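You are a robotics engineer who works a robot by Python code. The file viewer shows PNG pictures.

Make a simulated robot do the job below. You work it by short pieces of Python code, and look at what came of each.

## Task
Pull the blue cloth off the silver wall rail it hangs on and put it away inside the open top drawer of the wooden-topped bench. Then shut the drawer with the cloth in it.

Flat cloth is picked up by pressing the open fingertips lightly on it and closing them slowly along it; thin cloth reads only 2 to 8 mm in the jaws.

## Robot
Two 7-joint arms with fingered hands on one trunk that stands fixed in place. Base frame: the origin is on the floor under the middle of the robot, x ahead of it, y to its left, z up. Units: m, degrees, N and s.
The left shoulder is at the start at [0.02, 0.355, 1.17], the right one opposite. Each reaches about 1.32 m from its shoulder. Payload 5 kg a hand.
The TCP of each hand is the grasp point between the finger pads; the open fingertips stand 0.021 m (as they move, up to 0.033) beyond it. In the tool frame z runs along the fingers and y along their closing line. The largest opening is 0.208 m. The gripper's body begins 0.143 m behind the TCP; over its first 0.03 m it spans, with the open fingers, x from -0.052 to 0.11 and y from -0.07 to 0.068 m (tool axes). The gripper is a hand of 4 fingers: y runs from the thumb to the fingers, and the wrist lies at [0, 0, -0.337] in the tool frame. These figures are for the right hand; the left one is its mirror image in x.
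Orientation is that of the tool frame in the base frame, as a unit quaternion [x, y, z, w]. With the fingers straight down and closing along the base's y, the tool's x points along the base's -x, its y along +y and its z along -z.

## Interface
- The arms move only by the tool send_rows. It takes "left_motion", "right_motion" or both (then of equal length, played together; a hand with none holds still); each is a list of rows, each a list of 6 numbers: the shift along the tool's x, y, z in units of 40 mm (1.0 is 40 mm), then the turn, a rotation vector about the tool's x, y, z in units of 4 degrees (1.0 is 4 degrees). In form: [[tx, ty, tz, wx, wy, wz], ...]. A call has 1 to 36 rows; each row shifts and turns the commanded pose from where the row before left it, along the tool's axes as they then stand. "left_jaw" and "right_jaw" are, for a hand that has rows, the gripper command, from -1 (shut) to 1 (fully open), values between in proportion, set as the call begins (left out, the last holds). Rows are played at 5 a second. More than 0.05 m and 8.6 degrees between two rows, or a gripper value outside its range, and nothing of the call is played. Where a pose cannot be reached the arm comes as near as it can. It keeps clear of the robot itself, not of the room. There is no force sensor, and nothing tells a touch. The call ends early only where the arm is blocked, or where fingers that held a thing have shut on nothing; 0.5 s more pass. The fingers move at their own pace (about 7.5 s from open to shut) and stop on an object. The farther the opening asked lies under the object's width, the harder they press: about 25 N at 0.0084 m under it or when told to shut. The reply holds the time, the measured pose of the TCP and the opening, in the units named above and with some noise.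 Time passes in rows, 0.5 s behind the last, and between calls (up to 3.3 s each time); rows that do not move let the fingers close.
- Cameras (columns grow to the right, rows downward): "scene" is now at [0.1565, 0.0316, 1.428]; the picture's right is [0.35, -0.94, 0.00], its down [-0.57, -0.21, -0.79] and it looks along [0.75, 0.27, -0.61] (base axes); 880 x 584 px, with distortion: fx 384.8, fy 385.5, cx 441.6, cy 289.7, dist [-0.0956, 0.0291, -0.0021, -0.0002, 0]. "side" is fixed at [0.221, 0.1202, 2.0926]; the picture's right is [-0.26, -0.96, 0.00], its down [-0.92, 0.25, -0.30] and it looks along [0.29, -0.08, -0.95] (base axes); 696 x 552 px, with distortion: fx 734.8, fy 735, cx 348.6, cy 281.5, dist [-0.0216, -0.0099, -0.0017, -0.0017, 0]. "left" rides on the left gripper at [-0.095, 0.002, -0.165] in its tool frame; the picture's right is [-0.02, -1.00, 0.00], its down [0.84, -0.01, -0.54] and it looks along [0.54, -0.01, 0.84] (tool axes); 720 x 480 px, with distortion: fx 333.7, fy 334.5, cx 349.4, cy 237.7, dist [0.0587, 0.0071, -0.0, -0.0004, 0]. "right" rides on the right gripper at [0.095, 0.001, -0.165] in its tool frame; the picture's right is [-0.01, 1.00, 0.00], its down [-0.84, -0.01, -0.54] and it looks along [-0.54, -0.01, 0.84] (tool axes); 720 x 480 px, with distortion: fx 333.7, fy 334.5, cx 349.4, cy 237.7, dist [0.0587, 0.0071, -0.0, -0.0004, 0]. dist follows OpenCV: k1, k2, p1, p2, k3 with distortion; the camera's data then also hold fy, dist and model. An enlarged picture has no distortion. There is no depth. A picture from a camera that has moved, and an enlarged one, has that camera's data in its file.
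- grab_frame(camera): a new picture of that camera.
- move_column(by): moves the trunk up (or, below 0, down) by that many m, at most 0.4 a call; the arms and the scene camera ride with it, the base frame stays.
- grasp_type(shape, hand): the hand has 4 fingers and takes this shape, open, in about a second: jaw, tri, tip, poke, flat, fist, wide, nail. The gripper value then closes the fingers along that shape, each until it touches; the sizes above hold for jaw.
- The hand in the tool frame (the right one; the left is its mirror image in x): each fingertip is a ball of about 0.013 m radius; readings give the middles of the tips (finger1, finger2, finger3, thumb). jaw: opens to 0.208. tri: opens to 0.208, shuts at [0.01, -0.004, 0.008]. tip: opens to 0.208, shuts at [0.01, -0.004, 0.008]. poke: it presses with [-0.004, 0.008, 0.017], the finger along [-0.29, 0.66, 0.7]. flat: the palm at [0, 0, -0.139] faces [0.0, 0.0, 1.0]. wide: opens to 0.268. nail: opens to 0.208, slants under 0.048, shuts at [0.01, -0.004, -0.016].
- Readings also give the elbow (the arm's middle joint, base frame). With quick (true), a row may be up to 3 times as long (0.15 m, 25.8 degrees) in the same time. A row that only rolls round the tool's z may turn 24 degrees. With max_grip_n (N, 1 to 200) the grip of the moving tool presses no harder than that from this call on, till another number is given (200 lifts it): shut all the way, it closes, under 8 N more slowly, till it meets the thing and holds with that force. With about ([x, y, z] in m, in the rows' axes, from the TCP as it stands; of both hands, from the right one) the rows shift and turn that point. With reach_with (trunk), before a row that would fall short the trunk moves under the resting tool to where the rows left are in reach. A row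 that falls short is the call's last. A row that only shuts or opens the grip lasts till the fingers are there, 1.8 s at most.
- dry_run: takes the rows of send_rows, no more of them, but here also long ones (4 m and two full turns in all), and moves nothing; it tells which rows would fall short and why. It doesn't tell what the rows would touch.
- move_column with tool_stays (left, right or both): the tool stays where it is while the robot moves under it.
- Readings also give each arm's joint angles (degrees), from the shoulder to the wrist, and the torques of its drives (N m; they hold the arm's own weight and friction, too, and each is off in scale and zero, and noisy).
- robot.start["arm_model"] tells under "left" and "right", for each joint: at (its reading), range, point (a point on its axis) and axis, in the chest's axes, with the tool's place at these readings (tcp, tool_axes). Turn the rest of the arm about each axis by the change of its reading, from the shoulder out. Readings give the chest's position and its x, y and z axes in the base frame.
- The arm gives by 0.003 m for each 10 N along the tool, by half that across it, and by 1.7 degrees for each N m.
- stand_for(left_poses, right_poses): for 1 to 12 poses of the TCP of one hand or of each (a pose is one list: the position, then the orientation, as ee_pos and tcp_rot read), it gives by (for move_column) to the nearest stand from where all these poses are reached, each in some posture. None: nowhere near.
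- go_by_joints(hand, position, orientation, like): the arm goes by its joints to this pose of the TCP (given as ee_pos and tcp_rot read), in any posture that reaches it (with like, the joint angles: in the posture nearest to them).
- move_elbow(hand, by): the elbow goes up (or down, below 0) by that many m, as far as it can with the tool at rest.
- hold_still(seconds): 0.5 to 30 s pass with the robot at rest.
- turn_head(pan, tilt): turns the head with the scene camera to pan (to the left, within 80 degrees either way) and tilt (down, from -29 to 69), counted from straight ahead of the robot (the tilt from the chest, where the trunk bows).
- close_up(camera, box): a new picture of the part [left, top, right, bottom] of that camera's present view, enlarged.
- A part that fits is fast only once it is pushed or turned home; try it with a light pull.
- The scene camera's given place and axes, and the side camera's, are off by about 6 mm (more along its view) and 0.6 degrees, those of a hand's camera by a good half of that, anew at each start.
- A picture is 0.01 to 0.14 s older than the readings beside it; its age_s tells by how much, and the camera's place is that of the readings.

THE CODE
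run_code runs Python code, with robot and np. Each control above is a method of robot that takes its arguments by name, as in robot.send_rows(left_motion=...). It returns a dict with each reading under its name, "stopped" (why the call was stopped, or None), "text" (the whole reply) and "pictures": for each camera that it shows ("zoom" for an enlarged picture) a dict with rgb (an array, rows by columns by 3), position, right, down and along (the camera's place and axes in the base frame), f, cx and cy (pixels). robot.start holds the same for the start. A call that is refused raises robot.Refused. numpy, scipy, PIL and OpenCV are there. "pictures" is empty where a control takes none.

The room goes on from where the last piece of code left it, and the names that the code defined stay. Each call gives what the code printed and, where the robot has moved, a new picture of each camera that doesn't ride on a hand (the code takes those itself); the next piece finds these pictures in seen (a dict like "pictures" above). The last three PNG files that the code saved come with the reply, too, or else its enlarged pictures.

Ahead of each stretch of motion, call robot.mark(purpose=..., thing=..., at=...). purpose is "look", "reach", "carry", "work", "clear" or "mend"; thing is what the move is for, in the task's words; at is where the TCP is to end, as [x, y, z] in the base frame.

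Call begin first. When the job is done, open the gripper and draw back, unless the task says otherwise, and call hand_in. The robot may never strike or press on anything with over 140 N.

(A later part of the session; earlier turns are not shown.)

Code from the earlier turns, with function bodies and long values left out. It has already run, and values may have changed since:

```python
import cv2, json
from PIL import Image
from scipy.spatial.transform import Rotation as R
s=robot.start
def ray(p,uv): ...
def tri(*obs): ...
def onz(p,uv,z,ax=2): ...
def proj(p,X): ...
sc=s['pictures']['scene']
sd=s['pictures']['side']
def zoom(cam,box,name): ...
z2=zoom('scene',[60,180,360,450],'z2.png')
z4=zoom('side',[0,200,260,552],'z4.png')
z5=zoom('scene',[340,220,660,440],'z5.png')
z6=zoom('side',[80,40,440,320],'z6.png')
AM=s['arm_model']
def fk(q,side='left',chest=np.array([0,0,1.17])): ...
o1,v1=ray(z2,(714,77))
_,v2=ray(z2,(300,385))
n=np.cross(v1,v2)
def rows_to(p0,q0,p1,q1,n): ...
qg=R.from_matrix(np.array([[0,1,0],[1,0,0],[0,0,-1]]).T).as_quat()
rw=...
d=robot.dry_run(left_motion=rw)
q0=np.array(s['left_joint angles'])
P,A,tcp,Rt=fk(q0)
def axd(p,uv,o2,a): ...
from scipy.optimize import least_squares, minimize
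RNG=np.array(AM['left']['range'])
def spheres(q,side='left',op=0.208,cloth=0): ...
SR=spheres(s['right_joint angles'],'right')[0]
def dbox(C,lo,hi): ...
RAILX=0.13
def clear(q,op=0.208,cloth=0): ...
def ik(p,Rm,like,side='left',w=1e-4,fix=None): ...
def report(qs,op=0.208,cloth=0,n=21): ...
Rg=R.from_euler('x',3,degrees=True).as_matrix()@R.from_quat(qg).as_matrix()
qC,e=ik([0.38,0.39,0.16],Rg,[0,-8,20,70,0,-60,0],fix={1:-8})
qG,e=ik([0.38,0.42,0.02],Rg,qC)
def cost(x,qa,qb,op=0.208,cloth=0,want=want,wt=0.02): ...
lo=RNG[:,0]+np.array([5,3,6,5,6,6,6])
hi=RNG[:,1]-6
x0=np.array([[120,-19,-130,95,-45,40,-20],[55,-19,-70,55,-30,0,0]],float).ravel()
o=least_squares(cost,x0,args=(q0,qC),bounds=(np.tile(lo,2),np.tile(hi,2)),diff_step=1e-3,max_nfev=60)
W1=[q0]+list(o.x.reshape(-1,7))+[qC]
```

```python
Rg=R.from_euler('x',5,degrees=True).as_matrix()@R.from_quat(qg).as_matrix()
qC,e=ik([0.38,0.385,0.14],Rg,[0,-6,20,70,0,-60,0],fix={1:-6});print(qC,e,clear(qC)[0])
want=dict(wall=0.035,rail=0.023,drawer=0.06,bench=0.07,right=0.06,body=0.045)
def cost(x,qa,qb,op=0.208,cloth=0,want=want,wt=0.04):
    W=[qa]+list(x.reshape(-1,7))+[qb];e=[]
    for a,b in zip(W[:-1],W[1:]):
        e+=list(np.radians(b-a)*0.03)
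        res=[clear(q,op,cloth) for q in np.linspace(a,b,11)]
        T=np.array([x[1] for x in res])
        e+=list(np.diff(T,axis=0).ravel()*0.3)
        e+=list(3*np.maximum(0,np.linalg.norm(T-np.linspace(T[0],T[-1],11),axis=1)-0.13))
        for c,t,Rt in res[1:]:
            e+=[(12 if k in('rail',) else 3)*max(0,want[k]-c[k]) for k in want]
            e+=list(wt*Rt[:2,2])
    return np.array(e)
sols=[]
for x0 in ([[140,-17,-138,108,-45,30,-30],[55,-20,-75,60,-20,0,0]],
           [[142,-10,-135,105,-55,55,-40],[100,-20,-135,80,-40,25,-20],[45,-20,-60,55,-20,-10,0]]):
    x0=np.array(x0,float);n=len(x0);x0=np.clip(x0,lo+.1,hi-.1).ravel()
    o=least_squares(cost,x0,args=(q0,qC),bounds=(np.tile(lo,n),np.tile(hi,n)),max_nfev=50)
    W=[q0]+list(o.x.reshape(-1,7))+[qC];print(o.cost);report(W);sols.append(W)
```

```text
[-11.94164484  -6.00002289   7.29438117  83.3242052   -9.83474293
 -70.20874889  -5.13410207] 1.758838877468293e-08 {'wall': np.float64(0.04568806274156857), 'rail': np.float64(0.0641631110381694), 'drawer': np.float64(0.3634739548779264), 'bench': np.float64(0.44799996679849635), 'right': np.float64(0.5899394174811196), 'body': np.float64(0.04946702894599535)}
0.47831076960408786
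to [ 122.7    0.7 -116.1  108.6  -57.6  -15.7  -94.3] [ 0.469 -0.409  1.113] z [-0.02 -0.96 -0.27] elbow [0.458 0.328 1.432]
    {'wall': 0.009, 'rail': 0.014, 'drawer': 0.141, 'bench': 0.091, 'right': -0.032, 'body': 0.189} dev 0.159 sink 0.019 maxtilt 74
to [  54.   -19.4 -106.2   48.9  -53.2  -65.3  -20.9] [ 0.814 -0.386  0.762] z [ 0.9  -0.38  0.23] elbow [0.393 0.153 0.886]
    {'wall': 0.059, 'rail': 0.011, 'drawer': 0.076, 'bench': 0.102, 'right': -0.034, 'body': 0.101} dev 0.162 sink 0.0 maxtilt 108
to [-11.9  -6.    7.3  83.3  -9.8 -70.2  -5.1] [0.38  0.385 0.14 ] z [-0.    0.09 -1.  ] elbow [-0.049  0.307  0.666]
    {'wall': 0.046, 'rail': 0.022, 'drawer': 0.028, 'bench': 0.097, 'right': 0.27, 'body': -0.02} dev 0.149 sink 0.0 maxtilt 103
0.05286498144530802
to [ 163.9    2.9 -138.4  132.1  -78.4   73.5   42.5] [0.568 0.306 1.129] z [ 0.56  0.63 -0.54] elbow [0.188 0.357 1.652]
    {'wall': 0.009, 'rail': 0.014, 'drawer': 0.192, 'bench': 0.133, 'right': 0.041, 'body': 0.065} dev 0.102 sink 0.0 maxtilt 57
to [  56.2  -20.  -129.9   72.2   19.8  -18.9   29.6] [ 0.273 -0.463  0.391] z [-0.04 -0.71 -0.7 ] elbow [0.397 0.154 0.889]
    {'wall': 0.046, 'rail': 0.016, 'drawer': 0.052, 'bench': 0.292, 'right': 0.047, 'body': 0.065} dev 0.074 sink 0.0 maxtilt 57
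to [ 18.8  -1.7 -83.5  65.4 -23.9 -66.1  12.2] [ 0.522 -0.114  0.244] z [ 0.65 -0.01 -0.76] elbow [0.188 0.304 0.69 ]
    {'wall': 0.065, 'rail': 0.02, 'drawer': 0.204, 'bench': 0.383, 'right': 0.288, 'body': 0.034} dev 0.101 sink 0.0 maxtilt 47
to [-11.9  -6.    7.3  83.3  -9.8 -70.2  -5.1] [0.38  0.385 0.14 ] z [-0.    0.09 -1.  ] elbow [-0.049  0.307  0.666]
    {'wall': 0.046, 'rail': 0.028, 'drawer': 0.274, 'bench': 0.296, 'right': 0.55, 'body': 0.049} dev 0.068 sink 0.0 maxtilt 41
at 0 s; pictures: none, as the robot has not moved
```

```python
def Rdown(yaw): # yaw=0: start pose; -90: qg
    return R.from_euler('z',yaw,degrees=True).as_matrix()@R.from_quat([0,1,0,0]).as_matrix()
print(Rdown(-90).round(2))
qA,e=ik([0.53,0.07,0.97],Rdown(-60),[140,-10,-135,105,-55,55,-40],fix={2:-137});print(e)
qB,e=ik([0.47,-0.08,0.66],Rdown(-90),[110,-20,-135,90,-55,35,-40],fix={1:-20});print(e)
qB2,e=ik([0.46,-0.02,0.22],Rdown(-90),[40,-20,-60,60,-100,35,-40],fix={1:-20});print(e)
report([q0,qA,qB,qB2,qC])
def opt(Wi,op=0.208,cloth=0,want=want,reg=0.05,wt=0.04):
    x0=np.clip(np.array(Wi[1:-1],float),lo+.1,hi-.1);n=len(x0);x0=x0.ravel()
    f=lambda d:np.r_[cost(x0+d,Wi[0],Wi[-1],op,cloth,want,wt),reg*np.radians(d)]
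    o=least_squares(f,np.zeros_like(x0),bounds=(np.tile(lo,n)-x0,np.tile(hi,n)-x0),max_nfev=60)
    W=[Wi[0]]+list((x0+o.x).reshape(-1,7))+[Wi[-1]];print(o.cost);report(W,op,cloth);return W
want['rail']=0.016
Wa=opt([q0,qA,qB,[35,-20,-65,65,-35,-15,-10],qC])
Wb=opt([q0,(qA+qB)/2,[35,-20,-65,65,-35,-15,-10],qC])
```

```text
[[-0.  1.  0.]
 [ 1.  0.  0.]
 [ 0.  0. -1.]]
4.9116414928537926e-08
1.1934779939626248e-07
0.0011031318795435626
to [ 147.1    6.8 -137.   113.5  -35.    50.6  -90.1] [0.53 0.07 0.97] z [-0. -0. -1.] elbow [0.32  0.39  1.582]
    {'wall': 0.009, 'rail': 0.014, 'drawer': 0.096, 'bench': 0.133, 'right': -0.017, 'body': 0.144} dev 0.103 sink 0.0 maxtilt 6
to [ 123.   -20.  -141.3  106.1  -53.7   28.   -92.2] [ 0.47 -0.08  0.66] z [-0.  0. -1.] elbow [0.431 0.159 1.402]
    {'wall': 0.017, 'rail': 0.052, 'drawer': 0.001, 'bench': 0.284, 'right': 0.016, 'body': 0.117} dev 0.036 sink 0.0 maxtilt 3
to [  66.6   -9.8 -146.    70.5 -102.5   35.8  -81.2] [ 0.46  -0.021  0.22 ] z [-0.  0. -1.] elbow [0.466 0.248 0.944]
    {'wall': 0.076, 'rail': 0.004, 'drawer': 0.075, 'bench': 0.317, 'right': 0.049, 'body': 0.124} dev 0.065 sink 0.0 maxtilt 4
to [-11.9  -6.    7.3  83.3  -9.8 -70.2  -5.1] [0.38  0.385 0.14 ] z [-0.    0.09 -1.  ] elbow [-0.049  0.307  0.666]
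    {'wall': 0.046, 'rail': 0.004, 'drawer': 0.011, 'bench': 0.086, 'right': 0.292, 'body': 0.016} dev 0.45 sink 0.0 maxtilt 91
0.04453996301771448
to [ 161.8    3.5 -141.   131.4  -72.7   78.   -67.5] [0.539 0.353 1.112] z [ 0.41  0.73 -0.56] elbow [0.207 0.363 1.645]
    {'wall': 0.009, 'rail': 0.014, 'drawer': 0.166, 'bench': 0.133, 'right': 0.046, 'body': 0.081} dev 0.092 sink 0.0 maxtilt 56
to [  61.4  -17.8 -134.    72.     5.7  -21.   -70.3] [ 0.385 -0.417  0.379] z [ 0.11 -0.7  -0.7 ] elbow [0.426 0.174 0.919]
    {'wall': 0.042, 'rail': 0.015, 'drawer': 0.042, 'bench': 0.302, 'right': 0.047, 'body': 0.081} dev 0.061 sink 0.0 maxtilt 56
to [ 14.6   0.6 -86.9  66.2 -30.9 -65.2 -21.7] [ 0.458 -0.1    0.214] z [ 0.68 -0.04 -0.74] elbow [0.151 0.324 0.677]
    {'wall': 0.059, 'rail': 0.016, 'drawer': 0.169, 'bench': 0.372, 'right': 0.268, 'body': 0.044} dev 0.06 sink 0.0 maxtilt 50
to [-11.9  -6.    7.3  83.3  -9.8 -70.2  -5.1] [0.38  0.385 0.14 ] z [-0.    0.09 -1.  ] elbow [-0.049  0.307  0.666]
    {'wall': 0.046, 'rail': 0.03, 'drawer': 0.299, 'bench': 0.333, 'right': 0.58, 'body': 0.044} dev 0.087 sink 0.0 maxtilt 43
0.09143983384920423
to [  77.   -20.  -109.    47.1   46.6   37.2   17.4] [ 0.642 -0.587  0.954] z [-0.07 -0.99  0.15] elbow [0.472 0.148 1.053]
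    {'wall': 0.009, 'rail': 0.01, 'drawer': 0.026, 'bench': 0.094, 'right': 0.009, 'body': 0.165} dev 0.049 sink 0.0 maxtilt 99
to [ 13.3  -1.6 -62.6  78.3  -1.6 -59.3  -3.2] [ 0.514 -0.2    0.316] z [ 0.38 -0.3  -0.87] elbow [0.154 0.308 0.679]
    {'wall': 0.065, 'rail': 0.014, 'drawer': 0.04, 'bench': 0.22, 'right': 0.085, 'body': 0.038} dev 0.121 sink 0.0 maxtilt 99
to [-11.9  -6.    7.3  83.3  -9.8 -70.2  -5.1] [0.38  0.385 0.14 ] z [-0.    0.09 -1.  ] elbow [-0.049  0.307  0.666]
    {'wall': 0.046, 'rail': 0.033, 'drawer': 0.231, 'bench': 0.267, 'right': 0.488, 'body': 0.049} dev 0.108 sink 0.0 maxtilt 29
at 0 s; pictures: none, as the robot has not moved
```

```python
qA,e=ik([0.46,0.10,1.0],Rdown(-30),[150,5,-135,115,-45,55,-60],fix={2:-138});print(e)
qB,e=ik([0.39,-0.08,0.58],Rdown(-50),[110,-20,-135,100,-55,35,-50],fix={1:-20});print(e)
for qB2 in ([40,-20,-75,62,-40,0,-25],[35,-19,-70,65,-35,-10,-25],[38,-19,-80,62,-45,-5,-25]):
    report([qB,np.array(qB2,float),qC])
report([q0,qA,qB])
```

```text
1.2968136103347333e-08
1.0989324748666745e-07
to [ 40. -20. -75.  62. -40.   0. -25.] [ 0.566 -0.625  0.814] z [ 0.27 -0.96  0.03] elbow [0.327 0.147 0.819]
    {'wall': 0.09, 'rail': 0.021, 'drawer': 0.179, 'bench': 0.261, 'right': 0.101, 'body': 0.041} dev 0.336 sink 0.003 maxtilt 94
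to [-11.9  -6.    7.3  83.3  -9.8 -70.2  -5.1] [0.38  0.385 0.14 ] z [-0.    0.09 -1.  ] elbow [-0.049  0.307  0.666]
    {'wall': 0.046, 'rail': 0.03, 'drawer': 0.008, 'bench': 0.074, 'right': 0.271, 'body': -0.033} dev 0.336 sink 0.0 maxtilt 92
to [ 35. -19. -70.  65. -35. -10. -25.] [ 0.626 -0.582  0.793] z [ 0.47 -0.88 -0.01] elbow [0.3   0.156 0.792]
    {'wall': 0.089, 'rail': 0.02, 'drawer': 0.182, 'bench': 0.21, 'right': 0.101, 'body': 0.018} dev 0.414 sink 0.002 maxtilt 97
to [-11.9  -6.    7.3  83.3  -9.8 -70.2  -5.1] [0.38  0.385 0.14 ] z [-0.    0.09 -1.  ] elbow [-0.049  0.307  0.666]
    {'wall': 0.046, 'rail': 0.032, 'drawer': 0.021, 'bench': 0.092, 'right': 0.281, 'body': -0.036} dev 0.285 sink 0.0 maxtilt 90
to [ 38. -19. -80.  62. -45.  -5. -25.] [ 0.54  -0.619  0.741] z [ 0.3  -0.95 -0.05] elbow [0.314 0.155 0.804]
    {'wall': 0.089, 'rail': 0.02, 'drawer': 0.178, 'bench': 0.288, 'right': 0.101, 'body': 0.031} dev 0.314 sink 0.005 maxtilt 90
to [-11.9  -6.    7.3  83.3  -9.8 -70.2  -5.1] [0.38  0.385 0.14 ] z [-0.    0.09 -1.  ] elbow [-0.049  0.307  0.666]
    {'wall': 0.046, 'rail': 0.03, 'drawer': 0.043, 'bench': 0.102, 'right': 0.321, 'body': -0.033} dev 0.324 sink 0.0 maxtilt 88
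to [ 156.4    8.9 -138.   122.8  -29.8   48.6  -61.6] [0.46 0.1  1.  ] z [-0. -0. -1.] elbow [0.248 0.409 1.624]
    {'wall': -0.003, 'rail': 0.014, 'drawer': 0.163, 'bench': 0.133, 'right': -0.021, 'body': 0.132} dev 0.12 sink 0.0 maxtilt 7
to [ 111.6  -20.  -139.   109.9  -83.5   31.3  -23.4] [ 0.39 -0.08  0.58] z [-0. -0. -1.] elbow [0.468 0.158 1.317]
    {'wall': -0.003, 'rail': 0.042, 'drawer': 0.063, 'bench': 0.348, 'right': 0.066, 'body': 0.118} dev 0.083 sink 0.0 maxtilt 7
at 0 s; pictures: none, as the robot has not moved
```

```python
want=dict(wall=0.03,rail=0.016,drawer=0.05,bench=0.07,right=0.045,body=0.045)
qB2,e=ik([0.36,-0.06,0.2],Rdown(-70),[45,-10,-125,60,-60,-10,0],fix={1:-12});print(qB2,e)
qB3,e=ik([0.40,0.08,0.15],Rdown(-80),[10,0,-60,60,-40,-40,0],fix={1:-2});print(qB3,e)
Wa=opt([q0,[150,-2,-138,115,-55,55,-45],[75,-20,-138,75,-50,5,-35],[20,-4,-80,55,-40,-35,-20],qC],want=want,wt=0.12,reg=0.02)
SR0=SR.copy();SR=SR0+np.array([0,-0.35,0.0,0])
Wb=opt([q0,[115,-20,-135,85,-55,45,-45],[40,-12,-115,50,-40,-15,-20],qC],want=want,wt=0.12,reg=0.02)
SR=SR0
```

```text
[  60.83863339  -12.00046197 -144.07075635   73.55245327 -114.73294502
   40.88428076  -48.60466375] 6.814555207574842e-08
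[ -2.27377485  -2.00018882 -31.75462777  73.81905971  -3.02808483
 -72.95213001  42.57344599] 3.771290608450319e-08
0.061533364457151865
to [ 143.2    5.  -141.   115.4  -50.5   66.7  -60.7] [0.531 0.227 0.935] z [-0.02  0.42 -0.91] elbow [0.348 0.377 1.561]
    {'wall': 0.009, 'rail': 0.014, 'drawer': 0.094, 'bench': 0.133, 'right': 0.027, 'body': 0.146} dev 0.088 sink 0.0 maxtilt 25
to [  58.4  -20.  -141.    63.3   19.9  -23.9  -65.4] [ 0.433 -0.345  0.281] z [ 0.21 -0.54 -0.82] elbow [0.406 0.159 0.898]
    {'wall': 0.029, 'rail': 0.014, 'drawer': 0.043, 'bench': 0.281, 'right': 0.043, 'body': 0.113} dev 0.107 sink 0.0 maxtilt 41
to [ 14.3   6.4 -56.8  81.9  23.3 -98.4 -31. ] [0.363 0.048 0.278] z [-0.25  0.11 -0.96] elbow [0.166 0.381 0.681]
    {'wall': 0.027, 'rail': 0.016, 'drawer': 0.181, 'bench': 0.404, 'right': 0.282, 'body': 0.061} dev 0.036 sink 0.0 maxtilt 35
to [-11.9  -6.    7.3  83.3  -9.8 -70.2  -5.1] [0.38  0.385 0.14 ] z [-0.    0.09 -1.  ] elbow [-0.049  0.307  0.666]
    {'wall': 0.027, 'rail': 0.026, 'drawer': 0.209, 'bench': 0.36, 'right': 0.491, 'body': 0.049} dev 0.103 sink 0.0 maxtilt 16
0.09679073858880535
to [ 100.2  -20.  -126.4   55.9   23.3    1.9  -65.4] [ 0.814 -0.506  0.9  ] z [ 0.35 -0.83 -0.44] elbow [0.485 0.153 1.231]
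    {'wall': 0.009, 'rail': 0.014, 'drawer': 0.035, 'bench': 0.062, 'right': 0.084, 'body': 0.168} dev 0.062 sink 0.0 maxtilt 65
to [ 11.   -4.1 -59.7  89.4  11.8 -96.4 -32.5] [ 0.354 -0.144  0.374] z [-0.05 -0.07 -1.  ] elbow [0.135 0.287 0.677]
    {'wall': 0.068, 'rail': 0.011, 'drawer': 0.082, 'bench': 0.062, 'right': 0.102, 'body': 0.026} dev 0.12 sink 0.0 maxtilt 65
to [-11.9  -6.    7.3  83.3  -9.8 -70.2  -5.1] [0.38  0.385 0.14 ] z [-0.    0.09 -1.  ] elbow [-0.049  0.307  0.666]
    {'wall': 0.046, 'rail': 0.038, 'drawer': 0.196, 'bench': 0.351, 'right': 0.501, 'body': 0.044} dev 0.117 sink 0.0 maxtilt 8
at 0 s; pictures: none, as the robot has not moved
```

```python
for qa in ([150,-2,-140,118,-62,72,-60],[152,0,-140,122,-62,70,-60],[152,0,-140,122,-62,70,-90],[155,0,-140,124,-65,75,-75]):
    report([q0,np.array(qa,float),np.array([62,-20,-140,70,5,-18,-65.])],n=31)
report([np.array([62,-20,-140,70,5,-18,-65.]),np.array([10,0,-50,80,15,-88,-28.]),qC],n=31)
```

```text
to [ 150.   -2. -140.  118.  -62.   72.  -60.] [0.572 0.252 1.009] z [ 0.25  0.62 -0.74] elbow [0.299 0.314 1.596]
    {'wall': 0.009, 'rail': 0.014, 'drawer': 0.113, 'bench': 0.133, 'right': -0.002, 'body': 0.081} dev 0.105 sink 0.0 maxtilt 42
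to [  62.  -20. -140.   70.    5.  -18.  -65.] [ 0.371 -0.393  0.341] z [ 0.07 -0.67 -0.74] elbow [0.422 0.159 0.924]
    {'wall': 0.065, 'rail': 0.018, 'drawer': 0.024, 'bench': 0.279, 'right': 0.013, 'body': 0.081} dev 0.052 sink 0.0 maxtilt 44
to [ 152.    0. -140.  122.  -62.   70.  -60.] [0.549 0.264 1.007] z [ 0.25  0.6  -0.76] elbow [0.284 0.331 1.607]
    {'wall': 0.009, 'rail': 0.014, 'drawer': 0.122, 'bench': 0.133, 'right': 0.003, 'body': 0.083} dev 0.105 sink 0.0 maxtilt 40
to [  62.  -20. -140.   70.    5.  -18.  -65.] [ 0.371 -0.393  0.341] z [ 0.07 -0.67 -0.74] elbow [0.422 0.159 0.924]
    {'wall': 0.063, 'rail': 0.018, 'drawer': 0.039, 'bench': 0.299, 'right': 0.029, 'body': 0.083} dev 0.053 sink 0.0 maxtilt 44
to [ 152.    0. -140.  122.  -62.   70.  -90.] [0.549 0.264 1.007] z [ 0.25  0.6  -0.76] elbow [0.284 0.331 1.607]
    {'wall': 0.009, 'rail': 0.014, 'drawer': 0.136, 'bench': 0.133, 'right': -0.0, 'body': 0.083} dev 0.105 sink 0.0 maxtilt 40
to [  62.  -20. -140.   70.    5.  -18.  -65.] [ 0.371 -0.393  0.341] z [ 0.07 -0.67 -0.74] elbow [0.422 0.159 0.924]
    {'wall': 0.063, 'rail': 0.018, 'drawer': 0.017, 'bench': 0.281, 'right': 0.029, 'body': 0.083} dev 0.053 sink 0.0 maxtilt 44
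to [ 155.    0. -140.  124.  -65.   75.  -75.] [0.548 0.296 1.05 ] z [ 0.3   0.68 -0.67] elbow [0.261 0.331 1.62 ]
    {'wall': 0.009, 'rail': 0.014, 'drawer': 0.143, 'bench': 0.133, 'right': 0.013, 'body': 0.069} dev 0.102 sink 0.0 maxtilt 48
to [  62.  -20. -140.   70.    5.  -18.  -65.] [ 0.371 -0.393  0.341] z [ 0.07 -0.67 -0.74] elbow [0.422 0.159 0.924]
    {'wall': 0.063, 'rail': 0.018, 'drawer': 0.028, 'bench': 0.289, 'right': 0.03, 'body': 0.069} dev 0.051 sink 0.0 maxtilt 48
to [ 10.   0. -50.  80.  15. -88. -28.] [ 0.403 -0.045  0.272] z [-0.11 -0.06 -0.99] elbow [0.132 0.327 0.672]
    {'wall': 0.063, 'rail': 0.018, 'drawer': 0.173, 'bench': 0.382, 'right': 0.258, 'body': 0.031} dev 0.109 sink 0.0 maxtilt 47
to [-11.9  -6.    7.3  83.3  -9.8 -70.2  -5.1] [0.38  0.385 0.14 ] z [-0.    0.09 -1.  ] elbow [-0.049  0.307  0.666]
    {'wall': 0.046, 'rail': 0.036, 'drawer': 0.221, 'bench': 0.356, 'right': 0.487, 'body': 0.049} dev 0.081 sink 0.0 maxtilt 8
at 0 s; pictures: none, as the robot has not moved
```

```python
qr0=np.array(s['right_joint angles']);Rr0=R.from_quat(s['right_tcp_rot']).as_matrix()
pR=[0.62,-0.54,1.17]
qr1,e=ik(pR,Rr0,qr0,'right');print(qr1,e,fk(qr1,'right')[0][3])
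SR=spheres(qr1,'right',op=0.208)[0]
want=dict(wall=0.03,rail=0.016,drawer=0.06,bench=0.07,right=0.07,body=0.045)
qA,e=ik([0.5,-0.05,0.93],Rdown(-30),[150,-12,-135,110,-55,55,-45],fix={1:-14});print(e)
Wh=[q0,qA,np.array([60,-20,-138,72,-40,5,-45.]),np.array([12,0,-55,78,0,-80,-15.]),qC]
report(Wh,n=31)
Wa=opt(Wh,want=want,wt=0.1,reg=0.08)
```

```text
[118.51032266  60.59091212 -88.88301951  95.83387744 -72.33814839
 114.         120.10578498] 3.114073068944557e-08 [ 0.26804688 -0.78108288  1.3055243 ]
1.0239275849973094e-07
to [ 152.3  -14.  -140.   108.2  -11.5   42.5  -70.1] [ 0.5  -0.05  0.93] z [-0. -0. -1.] elbow [0.272 0.209 1.589]
    {'wall': 0.009, 'rail': 0.014, 'drawer': 0.11, 'bench': 0.133, 'right': 0.174, 'body': 0.002} dev 0.152 sink 0.0 maxtilt 5
to [  60.  -20. -138.   72.  -40.    5.  -45.] [ 0.191 -0.398  0.371] z [-0.36 -0.65 -0.67] elbow [0.413 0.158 0.911]
    {'wall': 0.082, 'rail': 0.02, 'drawer': 0.074, 'bench': 0.314, 'right': 0.267, 'body': 0.002} dev 0.114 sink 0.0 maxtilt 48
to [ 12.   0. -55.  78.   0. -80. -15.] [ 0.492 -0.036  0.268] z [ 0.19  0.03 -0.98] elbow [0.147 0.325 0.676]
    {'wall': 0.063, 'rail': 0.019, 'drawer': 0.185, 'bench': 0.301, 'right': 0.457, 'body': 0.033} dev 0.33 sink 0.0 maxtilt 69
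to [-11.9  -6.    7.3  83.3  -9.8 -70.2  -5.1] [0.38  0.385 0.14 ] z [-0.    0.09 -1.  ] elbow [-0.049  0.307  0.666]
    {'wall': 0.046, 'rail': 0.033, 'drawer': 0.227, 'bench': 0.317, 'right': 0.616, 'body': 0.049} dev 0.063 sink 0.0 maxtilt 11
0.04173552108605606
to [ 140.5  -20.  -139.1   91.   -20.7   54.8  -64. ] [ 0.558 -0.1    0.894] z [-0.02  0.12 -0.99] elbow [0.341 0.158 1.515]
    {'wall': 0.009, 'rail': 0.014, 'drawer': 0.056, 'bench': 0.133, 'right': 0.178, 'body': 0.047} dev 0.118 sink 0.0 maxtilt 7
to [  51.9  -17.9 -141.    55.4   -0.4  -15.6  -47.5] [ 0.427 -0.344  0.24 ] z [ 0.17 -0.62 -0.76] elbow [0.378 0.176 0.852]
    {'wall': 0.087, 'rail': 0.019, 'drawer': 0.054, 'bench': 0.247, 'right': 0.194, 'body': 0.047} dev 0.135 sink 0.0 maxtilt 43
to [  8.8   6.3 -58.9  77.4  17.4 -86.2 -17.5] [0.314 0.035 0.196] z [-0.18  0.07 -0.98] elbow [0.117 0.379 0.669]
    {'wall': 0.028, 'rail': 0.019, 'drawer': 0.203, 'bench': 0.407, 'right': 0.575, 'body': 0.044} dev 0.026 sink 0.0 maxtilt 41
to [-11.9  -6.    7.3  83.3  -9.8 -70.2  -5.1] [0.38  0.385 0.14 ] z [-0.    0.09 -1.  ] elbow [-0.049  0.307  0.666]
    {'wall': 0.028, 'rail': 0.032, 'drawer': 0.275, 'bench': 0.377, 'right': 0.616, 'body': 0.049} dev 0.112 sink 0.0 maxtilt 11
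at 0 s; pictures: none, as the robot has not moved
```

```python
pR=[0.65,-0.52,1.13]
rw=rows_to(s['right_ee_pos'],s['right_tcp_rot'],pR,s['right_tcp_rot'],9)
print(robot.dry_run(right_motion=rw)['text'])
robot.mark(purpose='clear',thing='way to the blue cloth',at=pR)
st=robot.send_rows(right_motion=rw);print(st['text'])
q=qr0.copy()
for p in np.linspace(s['right_ee_pos'],pR,20)[1:]: q,e=ik(p,Rr0,q,'right')
print('min-norm prediction',q.round(1),fk(q,'right')[0][3])
SR=spheres(st['right_joint angles'],'right')[0]
W=[q0,np.array([138,-18,-135,88,-28,62,-60.]),np.array([55,-19,-140,58,0,-15,-45.]),np.array([9,2,-55,77,14,-85,-18.]),qC]
report(W,n=31)
```

```text
every row is in reach
right fingertips at the last pose, as now bent (base frame): [[0.603, -0.41, 1.121], [0.66, -0.401, 1.121], [0.697, -0.63, 1.12], [0.64, -0.64, 1.121]]
time: 2.5
left_ee_pos: [0.8755, 0.1377, 1.0932]
left_tcp_rot: [-0.001, 1.0, 0.0, -0.001]
left_opening: 0.2076
left_shape: jaw
left_fingertips: [[-0.0287, 0.1172, 0.008], [0.0288, 0.1172, 0.0079], [0.0288, -0.1169, 0.0074], [-0.0294, -0.1169, 0.0074]]
left_joint angles: [112.3, 9.8, -102.6, 50.1, -67.8, 97.5, -50.5]
left_joint torques: [72.09, 3.43, 20.83, -7.62, -0.02, -0.15, -0.05]
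left_elbow: [0.4911, 0.4039, 1.3547]
right_ee_pos: [0.6507, -0.5219, 1.128]
right_tcp_rot: [-0.08, 0.997, 0.002, -0.001]
right_opening: 0.2078
right_shape: jaw
right_fingertips: [[0.0284, 0.1157, 0.0094], [-0.0286, 0.1158, 0.0093], [-0.029, -0.1151, 0.0089], [0.0293, -0.1164, 0.0082]]
right_joint angles: [120.2, 58.9, -96.8, 95.4, -72.2, 107.1, 119.2]
right_joint torques: [43.76, -11.1, 32.0, -5.82, -0.36, 1.06, -0.57]
right_elbow: [0.2793, -0.7715, 1.3117]
right joints allow a turn about the tool's z of: [50.0, -290.0]
trunk travel left (down, up): [-0.548, 0.073]
chest position: [-0.0004, 0.0005, 1.1708]
chest axes: [[1.0, 0.0003, -0.0017], [-0.0003, 1.0, -0.0002], [0.0017, 0.0002, 1.0]]
head pan, tilt: [20.2, 37.4]
min-norm prediction [108.   58.3 -80.   95.3 -77.3 114.  121.5] [ 0.30246082 -0.76969659  1.268367  ]
to [ 138.  -18. -135.   88.  -28.   62.  -60.] [ 0.564 -0.098  0.915] z [-0.02  0.18 -0.98] elbow [0.358 0.173 1.506]
    {'wall': 0.009, 'rail': 0.014, 'drawer': 0.066, 'bench': 0.133, 'right': 0.156, 'body': 0.063} dev 0.105 sink 0.0 maxtilt 10
to [  55.  -19. -140.   58.    0.  -15.  -45.] [ 0.428 -0.375  0.28 ] z [ 0.15 -0.65 -0.74] elbow [0.392 0.167 0.875]
    {'wall': 0.087, 'rail': 0.019, 'drawer': 0.057, 'bench': 0.252, 'right': 0.163, 'body': 0.063} dev 0.117 sink 0.0 maxtilt 44
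to [  9.   2. -55.  77.  14. -85. -18.] [ 0.36  -0.019  0.222] z [-0.12  0.   -0.99] elbow [0.121 0.343 0.669]
    {'wall': 0.052, 'rail': 0.02, 'drawer': 0.19, 'bench': 0.404, 'right': 0.536, 'body': 0.032} dev 0.036 sink 0.0 maxtilt 45
to [-11.9  -6.    7.3  83.3  -9.8 -70.2  -5.1] [0.38  0.385 0.14 ] z [-0.    0.09 -1.  ] elbow [-0.049  0.307  0.666]
    {'wall': 0.046, 'rail': 0.035, 'drawer': 0.262, 'bench': 0.369, 'right': 0.615, 'body': 0.049} dev 0.091 sink 0.0 maxtilt 7
at 2 s; pictures: scene, side
```

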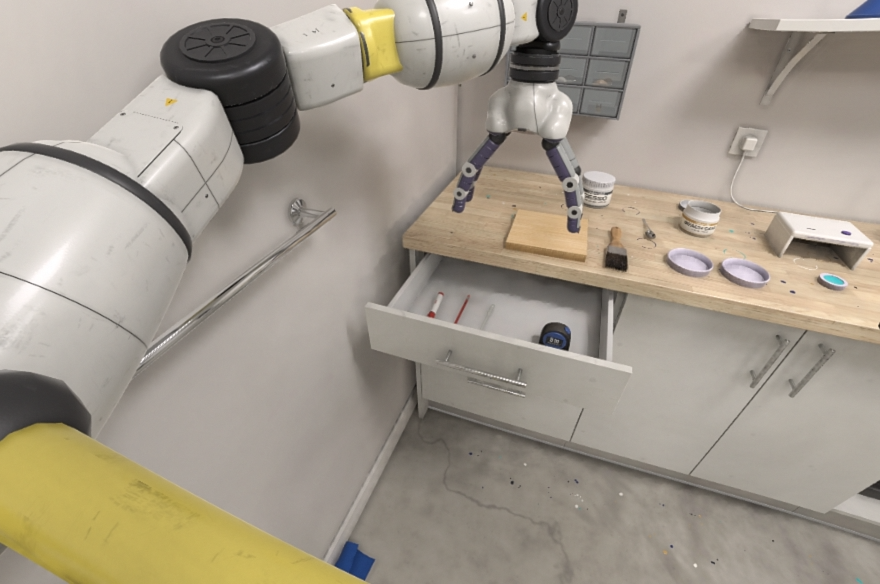

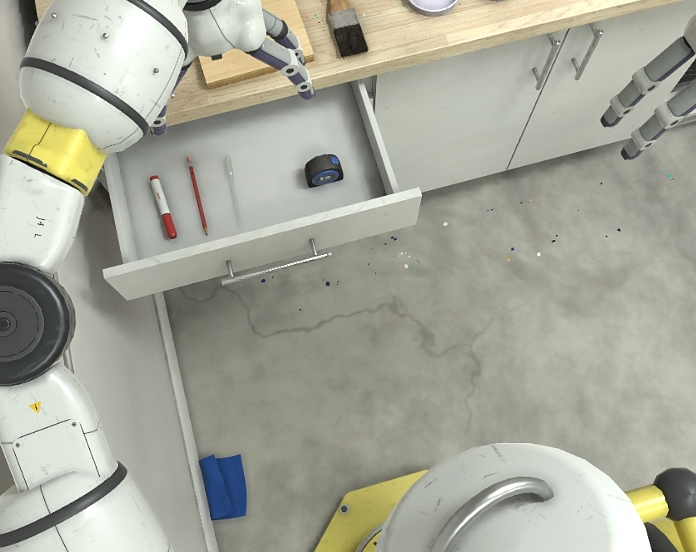

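```python
zsh=zoom('scene',[790,0,880,60],'shelf.png')
def goq(q,purpose,thing):
    _,_,t,Rt=fk(q)
    robot.mark(purpose=purpose,thing=thing,at=[float(x) for x in t])
    st=robot.go_by_joints(hand='left',position=[float(x) for x in t],orientation=[float(x) for x in R.from_matrix(Rt).as_quat()],like=[float(x) for x in q])
    show(st);return st
def show(st,h='left'):
    print('stopped',st['stopped'])
    print('\n'.join(l for l in st['text'].split('\n') if not l.startswith(('right' if h=='left' else 'left','head','chest axes','trunk'))))
qA=np.array([139,-16,-131,89,-30,63,-60.]);report([q0,qA,W[2]],n=31)
st=goq(qA,'reach','blue cloth')
```

```text
to [ 139.  -16. -131.   89.  -30.   63.  -60.] [ 0.549 -0.114  0.942] z [-0.01  0.15 -0.99] elbow [0.355 0.188 1.518]
    {'wall': 0.009, 'rail': 0.014, 'drawer': 0.09, 'bench': 0.133, 'right': 0.146, 'body': 0.062} dev 0.103 sink 0.0 maxtilt 9
to [  55.  -19. -140.   58.    0.  -15.  -45.] [ 0.428 -0.375  0.28 ] z [ 0.15 -0.65 -0.74] elbow [0.392 0.167 0.875]
    {'wall': 0.085, 'rail': 0.019, 'drawer': 0.058, 'bench': 0.255, 'right': 0.153, 'body': 0.062} dev 0.123 sink 0.0 maxtilt 45
Traceback (most recent call last):
  File "code14", line 12, in <module>
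    st=goq(qA,'reach','blue cloth')
  File "code14", line 6, in goq
    st=robot.go_by_joints(hand='left',position=[float(x) for x in t],orientation=[float(x) for x in R.from_matrix(Rt).as_quat()],like=[float(x) for x in q])
Refused: it found no way there; nothing moved
at 2 s; pictures: scene, side, shelf.png
```

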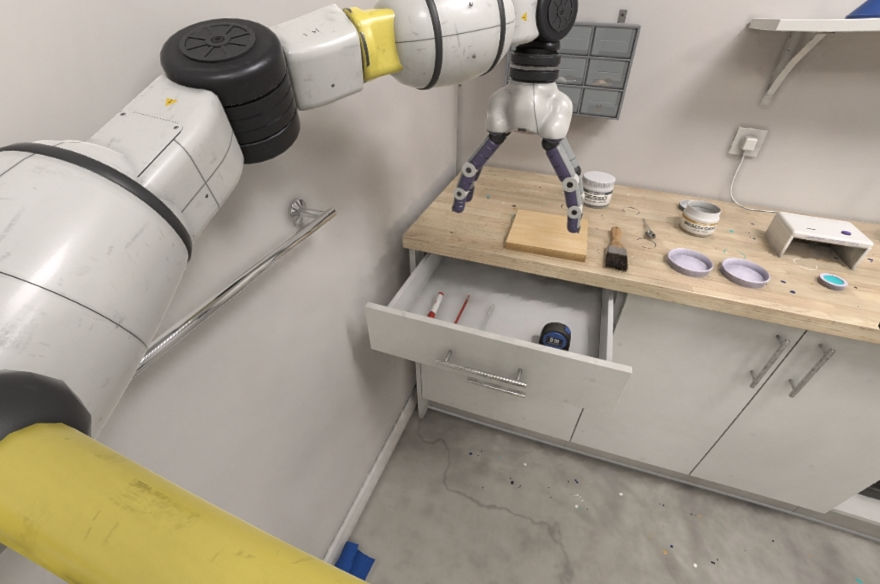

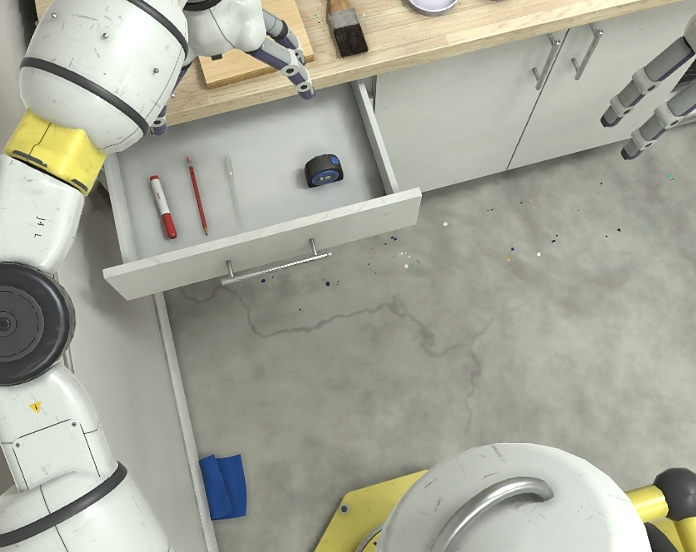

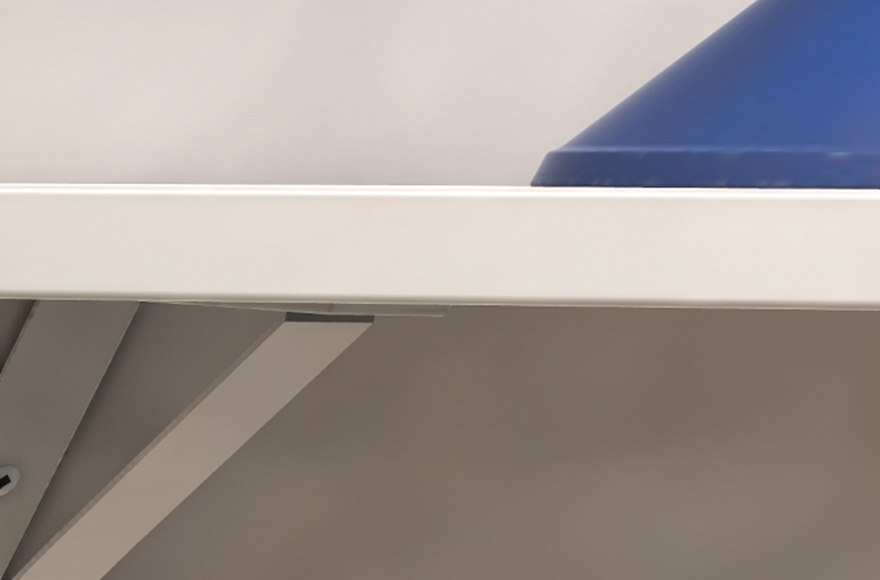

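```python
def pose(q):
    _,_,t,Rt=fk(q);return [float(x) for x in t],[float(x) for x in R.from_matrix(Rt).as_quat()]
for q in (qA,W[2],W[3],qC,[100,-16,-90,20,-70,90,-50],[100,-20,-90,40,-70,90,-50],[100,-10,-90,40,-70,90,-50],[100,-20,-90,80,-70,90,-50],[100,-28,-90,40,-70,90,-50]):
    p,o=pose(q);print(q,np.round(p,3))
    print('  ',robot.dry_run(left_motion=rows_to(st['left_ee_pos'],st['left_tcp_rot'],p,o,30))['text'].split('\nleft fingertips')[0])
    print('  ',robot.stand_for(left_poses=[p+o])['text'])
```

```text
[ 139.  -16. -131.   89.  -30.   63.  -60.] [ 0.549 -0.114  0.942]
   every row is in reach
   by: 0.0
[  55.  -19. -140.   58.    0.  -15.  -45.] [ 0.428 -0.375  0.28 ]
   every row is in reach
   by: -0.2
[  9.   2. -55.  77.  14. -85. -18.] [ 0.36  -0.019  0.222]
   every row is in reach
   by: -0.1
[-11.94164484  -6.00002289   7.29438117  83.3242052   -9.83474293
 -70.20874889  -5.13410207] [0.38  0.385 0.14 ]
   every row is in reach
   by: 0.0
[100, -16, -90, 20, -70, 90, -50] [ 0.877 -0.161  0.999]
   every row is in reach
   by: None
[100, -20, -90, 40, -70, 90, -50] [ 0.699 -0.3    0.968]
   left hand would fall short: row 28, 29, 30 (row 28: the arm would meet the robot's body; short by 0.015 m and 1.0 degrees; no clear posture reaches the last pose from here; it does with the tool turned by [-5.0, -14.0, 3.0] degrees about the base axes; with reach_with the robot looks for a place from which the rows are in reach)
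   by: None
[100, -10, -90, 40, -70, 90, -50] [ 0.802 -0.18   0.986]
   every row is in reach
   by: None
[100, -20, -90, 80, -70, 90, -50] [ 0.378 -0.304  0.911]
   left hand would fall short: row 28, 29, 30 (row 28: the arm would meet the robot's body; short by 0.011 m and 1.0 degrees; no clear posture reaches the last pose from here; it does with the tool turned by [-7.0, 13.0, 2.0] degrees about the base axes; with reach_with the robot looks for a place from which the rows are in reach)
   by: None
[100, -28, -90, 40, -70, 90, -50] [ 0.603 -0.382  0.951]
   left hand would fall short: row 24, 25, 26, 27, 28, 29, 30 (row 24: the arm would meet the robot's body; short by 0.009 m and 0.0 degrees; no clear posture reaches the last pose from here; it does with the tool turned by [-14.0, -4.0, 3.0] degrees about the base axes; with reach_with the robot looks for a place from which the rows are in reach)
   by: None
at 2 s; pictures: scene, side
```

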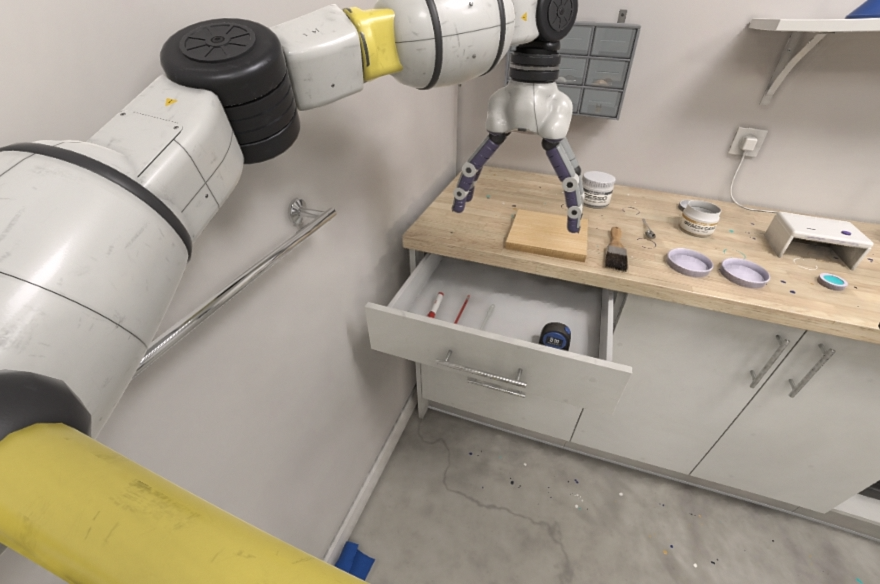

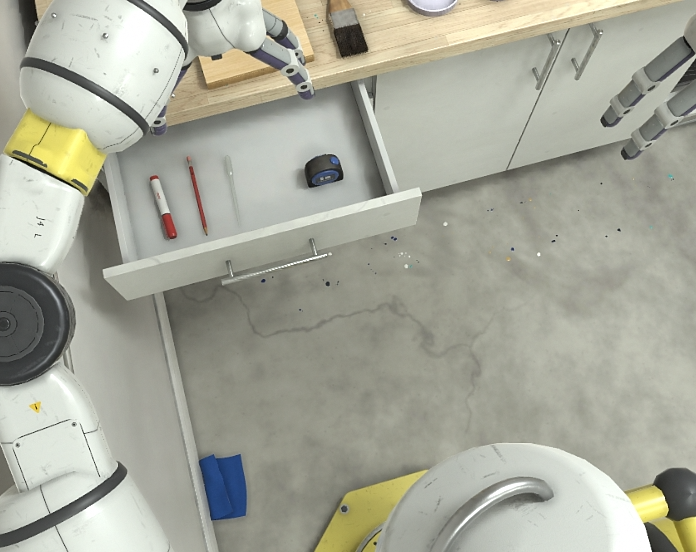

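```python
from scipy.interpolate import PchipInterpolator, CubicSpline
from scipy.spatial.transform import Slerp
def path_rows(ps,Rs):
    rows=[]
    for i in range(len(ps)-1):
        d=Rs[i].T@(np.array(ps[i+1])-ps[i]);rv=R.from_matrix(Rs[i].T@Rs[i+1]).as_rotvec(degrees=True)
        rows.append([float(x) for x in np.r_[d/0.04,rv/4]])
    a=np.array(rows);print('rows',len(rows),'max step',np.linalg.norm(a[:,:3],axis=1).max()*0.04,np.linalg.norm(a[:,3:],axis=1).max()*4)
    return rows
def smooth(P_,R_,n,ease=0.5):
    P_=np.array(P_,float);rot=R.from_matrix(np.array(R_))
    seg=np.maximum(np.linalg.norm(np.diff(P_,axis=0),axis=1),0.3*(rot[:-1].inv()*rot[1:]).magnitude())
    u=np.r_[0,np.cumsum(seg)];u/=u[-1]
    t=np.linspace(0,1,n+1);t=np.clip((1-ease)*t+ease*(3*t*t-2*t**3),0,1)
    return PchipInterpolator(u,P_)(t),Slerp(u,rot)(t).as_matrix()
def cur(st,h='left'): return np.array(st[h+'_ee_pos']),R.from_quat(st[h+'_tcp_rot']).as_matrix()
def predict(ps,Rs,q,q3end=None,op=0.208,cloth=0,skip=1):
    q=np.array(q,float);q3=np.linspace(q[2],q3end if q3end is not None else 0,len(ps));res=[];em=0
    for i in range(1,len(ps)):
        q,e=ik(ps[i],Rs[i],q,fix=None if q3end is None else {2:q3[i]});em=max(e,em)
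        if i>=skip: res.append(clear(q,op,cloth)[0])
    print('q3end',q3end,q.round(0),'err',round(em,4),{k:round(float(min(x[k] for x in res)),3) for k in res[0]});return q
for k in ((110,-6,-102,58),(102,-17,-100,72),(80,-19.5,-95,78),(55,-18,-90,78),(35,-11,-85,72)):
    print(k,(fk(list(k)+[0,0,0])[0][5]-[0,0,0.337]).round(3))
p,Rc=cur(st)
ps,Rs=smooth([p,[0.745,-0.09,1.07],[0.53,-0.245,1.0]],[Rc,Rdown(-10),Rdown(-25)],14)
for q3 in (None,-85,-100,-115): predict(ps,Rs,st['left_joint angles'],q3,op=0.15)
rw=path_rows(ps,Rs);print(robot.dry_run(left_motion=rw)['text'])
```

```text
(110, -6, -102, 58) [ 0.748 -0.132  1.006]
(102, -17, -100, 72) [ 0.55  -0.292  0.862]
(80, -19.5, -95, 78) [ 0.45  -0.319  0.714]
(55, -18, -90, 78) [ 0.398 -0.309  0.569]
(35, -11, -85, 72) [ 0.391 -0.239  0.375]
q3end None [114. -11. -96.  79. -65.  85. -28.] err 0.0 {'wall': 0.016, 'rail': 0.015, 'drawer': 0.137, 'bench': 0.134, 'right': 0.074, 'body': 0.171}
q3end -85 [104. -11. -85.  79. -77.  95. -24.] err 0.0 {'wall': 0.015, 'rail': 0.014, 'drawer': 0.137, 'bench': 0.134, 'right': 0.074, 'body': 0.182}
q3end -100 [ 117.  -11. -100.   79.  -60.   81.  -30.] err 0.0 {'wall': 0.016, 'rail': 0.015, 'drawer': 0.137, 'bench': 0.134, 'right': 0.074, 'body': 0.159}
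q3end -115 [ 131.  -16. -115.   79.  -41.   70.  -39.] err 0.0 {'wall': 0.017, 'rail': 0.016, 'drawer': 0.137, 'bench': 0.134, 'right': 0.074, 'body': 0.097}
rows 14 max step 0.04549755508258003 2.615741209716979
every row is in reach
left fingertips at the last pose, as now bent (base frame): [[0.605, -0.151, 0.992], [0.553, -0.127, 0.991], [0.454, -0.339, 0.991], [0.506, -0.363, 0.991]]
at 2 s; pictures: scene, side
```

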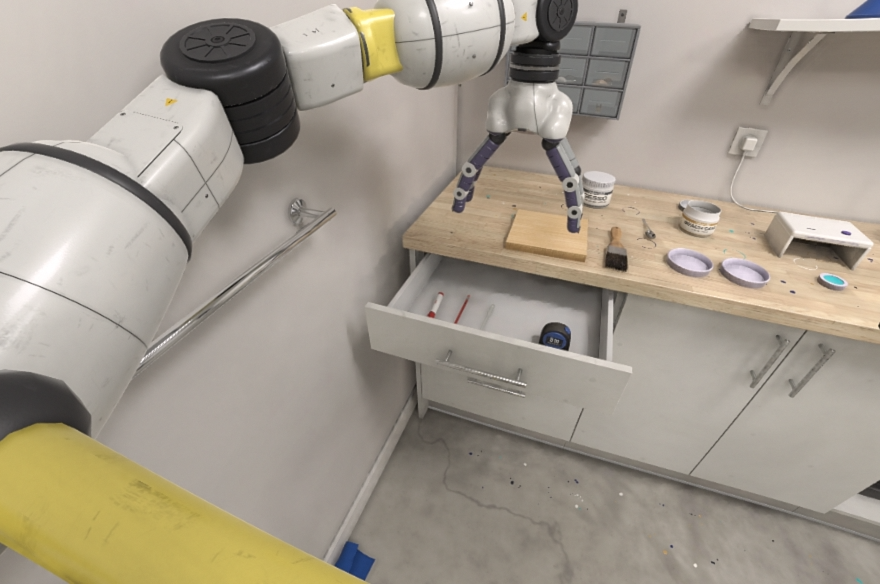

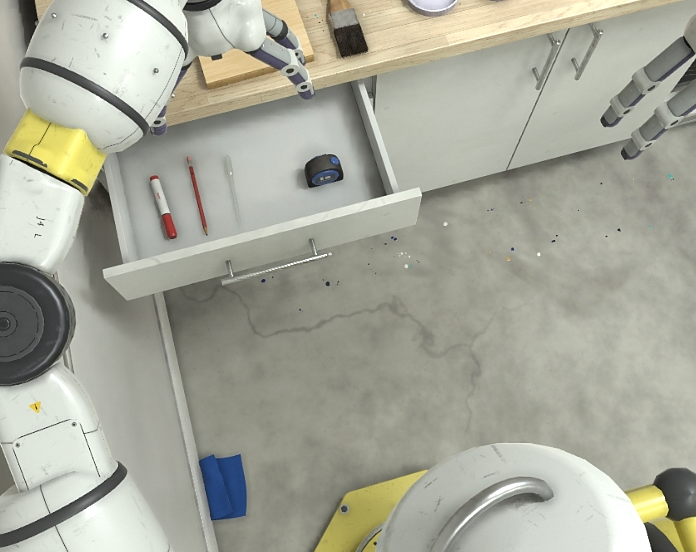

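```python
ps,Rs=smooth([p,[0.755,-0.10,1.07],[0.54,-0.265,0.985]],[Rc,Rdown(-10),Rdown(-25)],16)
predict(ps,Rs,st['left_joint angles'],None,op=0.15)
rw=path_rows(ps,Rs);d=robot.dry_run(left_motion=rw)['text'];print(d)
assert d.startswith('every')
robot.mark(purpose='reach',thing='blue cloth',at=[0.54,-0.265,0.985])
st=robot.send_rows(left_motion=rw,left_jaw=0.0);show(st)
cmdL=(ps[-1],Rs[-1])
```

```text
q3end None [112. -13. -97.  75. -66.  85. -29.] err 0.0 {'wall': 0.016, 'rail': 0.015, 'drawer': 0.125, 'bench': 0.133, 'right': 0.057, 'body': 0.166}
rows 16 max step 0.04072603893956472 2.268451815163673
every row is in reach
left fingertips at the last pose, as now bent (base frame): [[0.615, -0.172, 0.977], [0.563, -0.147, 0.977], [0.464, -0.359, 0.976], [0.516, -0.384, 0.977]]
stopped None
time: 6.1
left_ee_pos: [0.5391, -0.2649, 0.9834]
left_tcp_rot: [0.215, 0.977, 0.004, 0.004]
left_opening: 0.104
left_shape: jaw
left_fingertips: [[-0.0291, 0.0638, 0.0076], [0.029, 0.0639, 0.0073], [0.0291, -0.0656, 0.0079], [-0.0292, -0.0647, 0.0086]]
left_joint angles: [112.2, -13.5, -96.5, 75.3, -66.7, 85.0, -28.3]
left_joint torques: [53.02, 16.61, 25.19, -9.25, -0.26, -0.1, -0.04]
left_elbow: [0.4711, 0.2001, 1.3515]
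left joints allow a turn about the tool's z of: [140.0, -50.0]
chest position: [-0.0002, 0.0003, 1.1704]
at 6 s; pictures: scene, side
```

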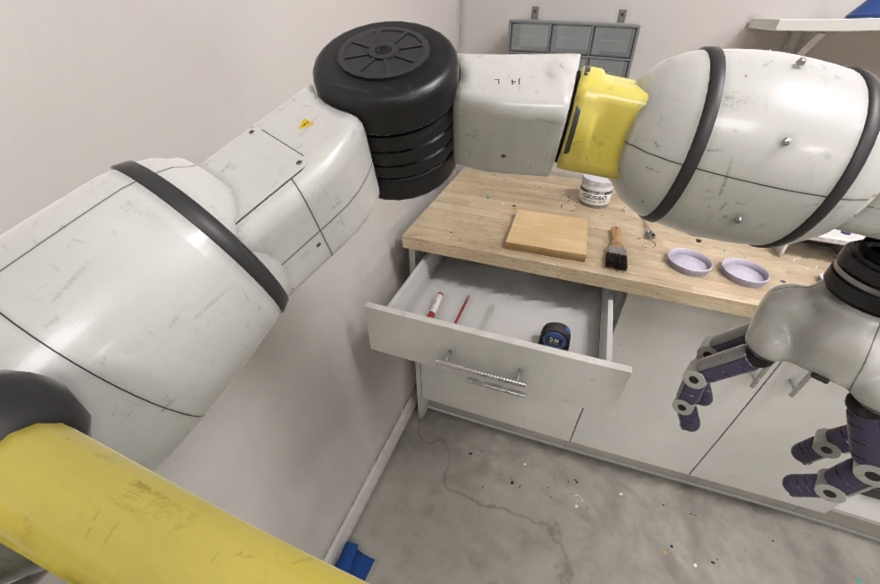

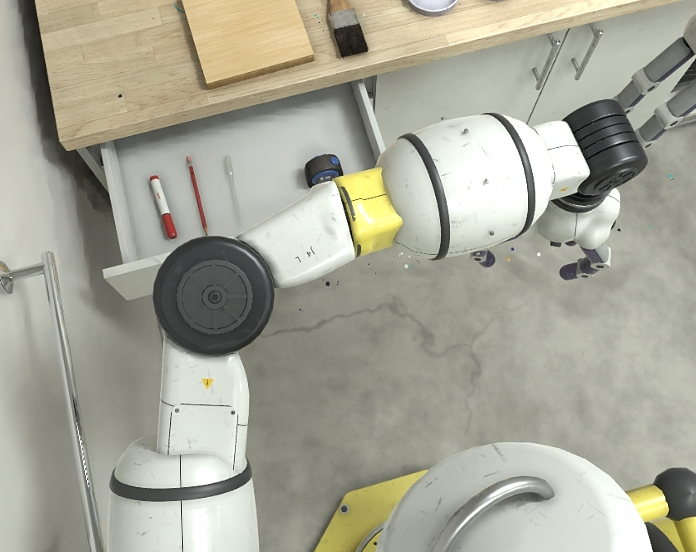

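```python
sd2=seen['side'];sc2=seen['scene']
z8=zoom('side',[0,230,200,552],'z8.png');z9=zoom('side',[40,40,420,320],'z9.png')
print('rail end',tri((sd2,(48,253)),(z2,(714,77))))
print('rail near', onz(sd2,(96,550),1.124), onz(sd2,(48,253),1.124))
print('bench corner',tri((sd2,(59,139)),(z5,(182,42))),tri((sd2,(66,151)),(z5,(184,74))))
P,A,tcp,Rt=fk(st['left_joint angles'])
for uv in [(107,548),(259,548),(110,490),(252,480)]: print(uv,axd(sd2,uv,P[1],-A[2]))
def jac(q):
    P,A,t,Rt=fk(q);return np.vstack([np.cross(A,t-P).T,A.T]),t,Rt
def track(ps,Rs,q,sub=2):
    q=np.array(q,float);Q=[]
    for i in range(1,len(ps)):
        for _ in range(sub+1):
            J,t,Rt=jac(q);e=np.r_[ps[i]-t,R.from_matrix(Rs[i]@Rt.T).as_rotvec()]
            q=q+np.degrees(J.T@np.linalg.solve(J@J.T+1e-4*np.eye(6),e))*(0.5 if _==0 else 1)
        Q.append(q.copy())
    return np.array(Q)
def showtrack(ps,Rs,q,op=0.104,cloth=0,every=3):
    Q=track(ps,Rs,q)
    for i in list(range(0,len(Q)-1,every))+[len(Q)-1]:
        print(i,ps[i+1].round(2),Q[i].round(0),fk(Q[i])[0][3].round(2),{k[:2]:round(float(v),3) for k,v in clear(Q[i],op,cloth)[0].items()})
    return Q
ps,Rs=smooth([cmdL[0],[0.50,-0.305,0.84],[0.45,-0.315,0.71],[0.40,-0.30,0.56],[0.39,-0.22,0.36],[0.39,0.1,0.2],[0.38,0.385,0.14]],[cmdL[1],Rdown(-25),Rdown(-25),Rdown(-30),Rdown(-40),Rdown(-65),Rg],36)
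Q=showtrack(ps,Rs,st['left_joint angles'])
```

```text
rail end (array([0.67  , 0.4309, 1.1265]), [0.0038, 0.0038])
rail near [0.2615 0.4351 1.124 ] [0.6688 0.4346 1.124 ]
bench corner (array([0.9783, 0.4501, 0.9146]), [0.0022, 0.0022]) (array([0.9757, 0.4507, 0.8762]), [0.0038, 0.0038])
(107, 548) (np.float64(0.249), np.float64(0.078))
(259, 548) (np.float64(0.232), np.float64(0.08))
(110, 490) (np.float64(0.31), np.float64(0.073))
(252, 480) (np.float64(0.308), np.float64(0.074))
0 [ 0.54 -0.27  0.97] [111. -14. -97.  75. -67.  84. -28.] [0.47 0.19 1.34] {'wa': 0.082, 'ra': 0.035, 'dr': 0.157, 'be': 0.349, 'ri': 0.048, 'bo': 0.167}
3 [ 0.52 -0.29  0.9 ] [ 107.  -17. -100.   76.  -70.   80.  -26.] [0.48 0.17 1.31] {'wa': 0.086, 'ra': 0.035, 'dr': 0.164, 'be': 0.339, 'ri': 0.048, 'bo': 0.167}
6 [ 0.49 -0.31  0.8 ] [ 103.  -20. -105.   77.  -74.   74.  -22.] [0.48 0.15 1.26] {'wa': 0.09, 'ra': 0.035, 'dr': 0.181, 'be': 0.352, 'ri': 0.075, 'bo': 0.168}
9 [ 0.45 -0.31  0.7 ] [  97.  -23. -112.   79.  -78.   67.  -17.] [0.47 0.12 1.21] {'wa': 0.094, 'ra': 0.035, 'dr': 0.221, 'be': 0.393, 'ri': 0.123, 'bo': 0.162}
12 [ 0.4  -0.3   0.58] [  89.  -26. -120.   79.  -85.   60.  -16.] [0.46 0.11 1.14] {'wa': 0.097, 'ra': 0.034, 'dr': 0.232, 'be': 0.437, 'ri': 0.221, 'bo': 0.157}
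15 [ 0.39 -0.27  0.45] [  79.  -26. -130.   75.  -91.   53.  -20.] [0.45 0.11 1.06] {'wa': 0.098, 'ra': 0.031, 'dr': 0.202, 'be': 0.426, 'ri': 0.309, 'bo': 0.151}
18 [ 0.39 -0.2   0.34] [  72.  -23. -139.   73.  -97.   46.  -26.] [0.45 0.14 1.  ] {'wa': 0.094, 'ra': 0.025, 'dr': 0.169, 'be': 0.425, 'ri': 0.405, 'bo': 0.148}
21 [ 0.39 -0.09  0.27] [  70.  -16. -146.   78. -106.   39.  -30.] [0.46 0.19 0.98] {'wa': 0.085, 'ra': 0.016, 'dr': 0.144, 'be': 0.413, 'ri': 0.499, 'bo': 0.149}
24 [0.39 0.04 0.22] [  70.   -9. -154.   83. -118.   32.  -31.] [0.48 0.26 0.96] {'wa': 0.075, 'ra': 0.002, 'dr': 0.126, 'be': 0.402, 'ri': 0.589, 'bo': 0.118}
27 [0.39 0.16 0.18] [  69.   -3. -160.   85. -128.   27.  -34.] [0.48 0.32 0.95] {'wa': 0.067, 'ra': -0.009, 'dr': 0.123, 'be': 0.4, 'ri': 0.614, 'bo': 0.106}
30 [0.39 0.26 0.16] [  68.    2. -165.   84. -136.   24.  -39.] [0.48 0.36 0.94] {'wa': 0.038, 'ra': -0.02, 'dr': 0.143, 'be': 0.403, 'ri': 0.62, 'bo': 0.114}
33 [0.38 0.34 0.15] [  67.    6. -168.   84. -143.   22.  -42.] [0.47 0.4  0.94] {'wa': -0.003, 'ra': -0.031, 'dr': 0.173, 'be': 0.409, 'ri': 0.627, 'bo': 0.136}
35 [0.38 0.38 0.14] [  66.    9. -169.   83. -147.   21.  -44.] [0.47 0.43 0.93] {'wa': -0.026, 'ra': -0.037, 'dr': 0.178, 'be': 0.412, 'ri': 0.63, 'bo': 0.165}
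at 6 s; pictures: z8.png, z9.png
```

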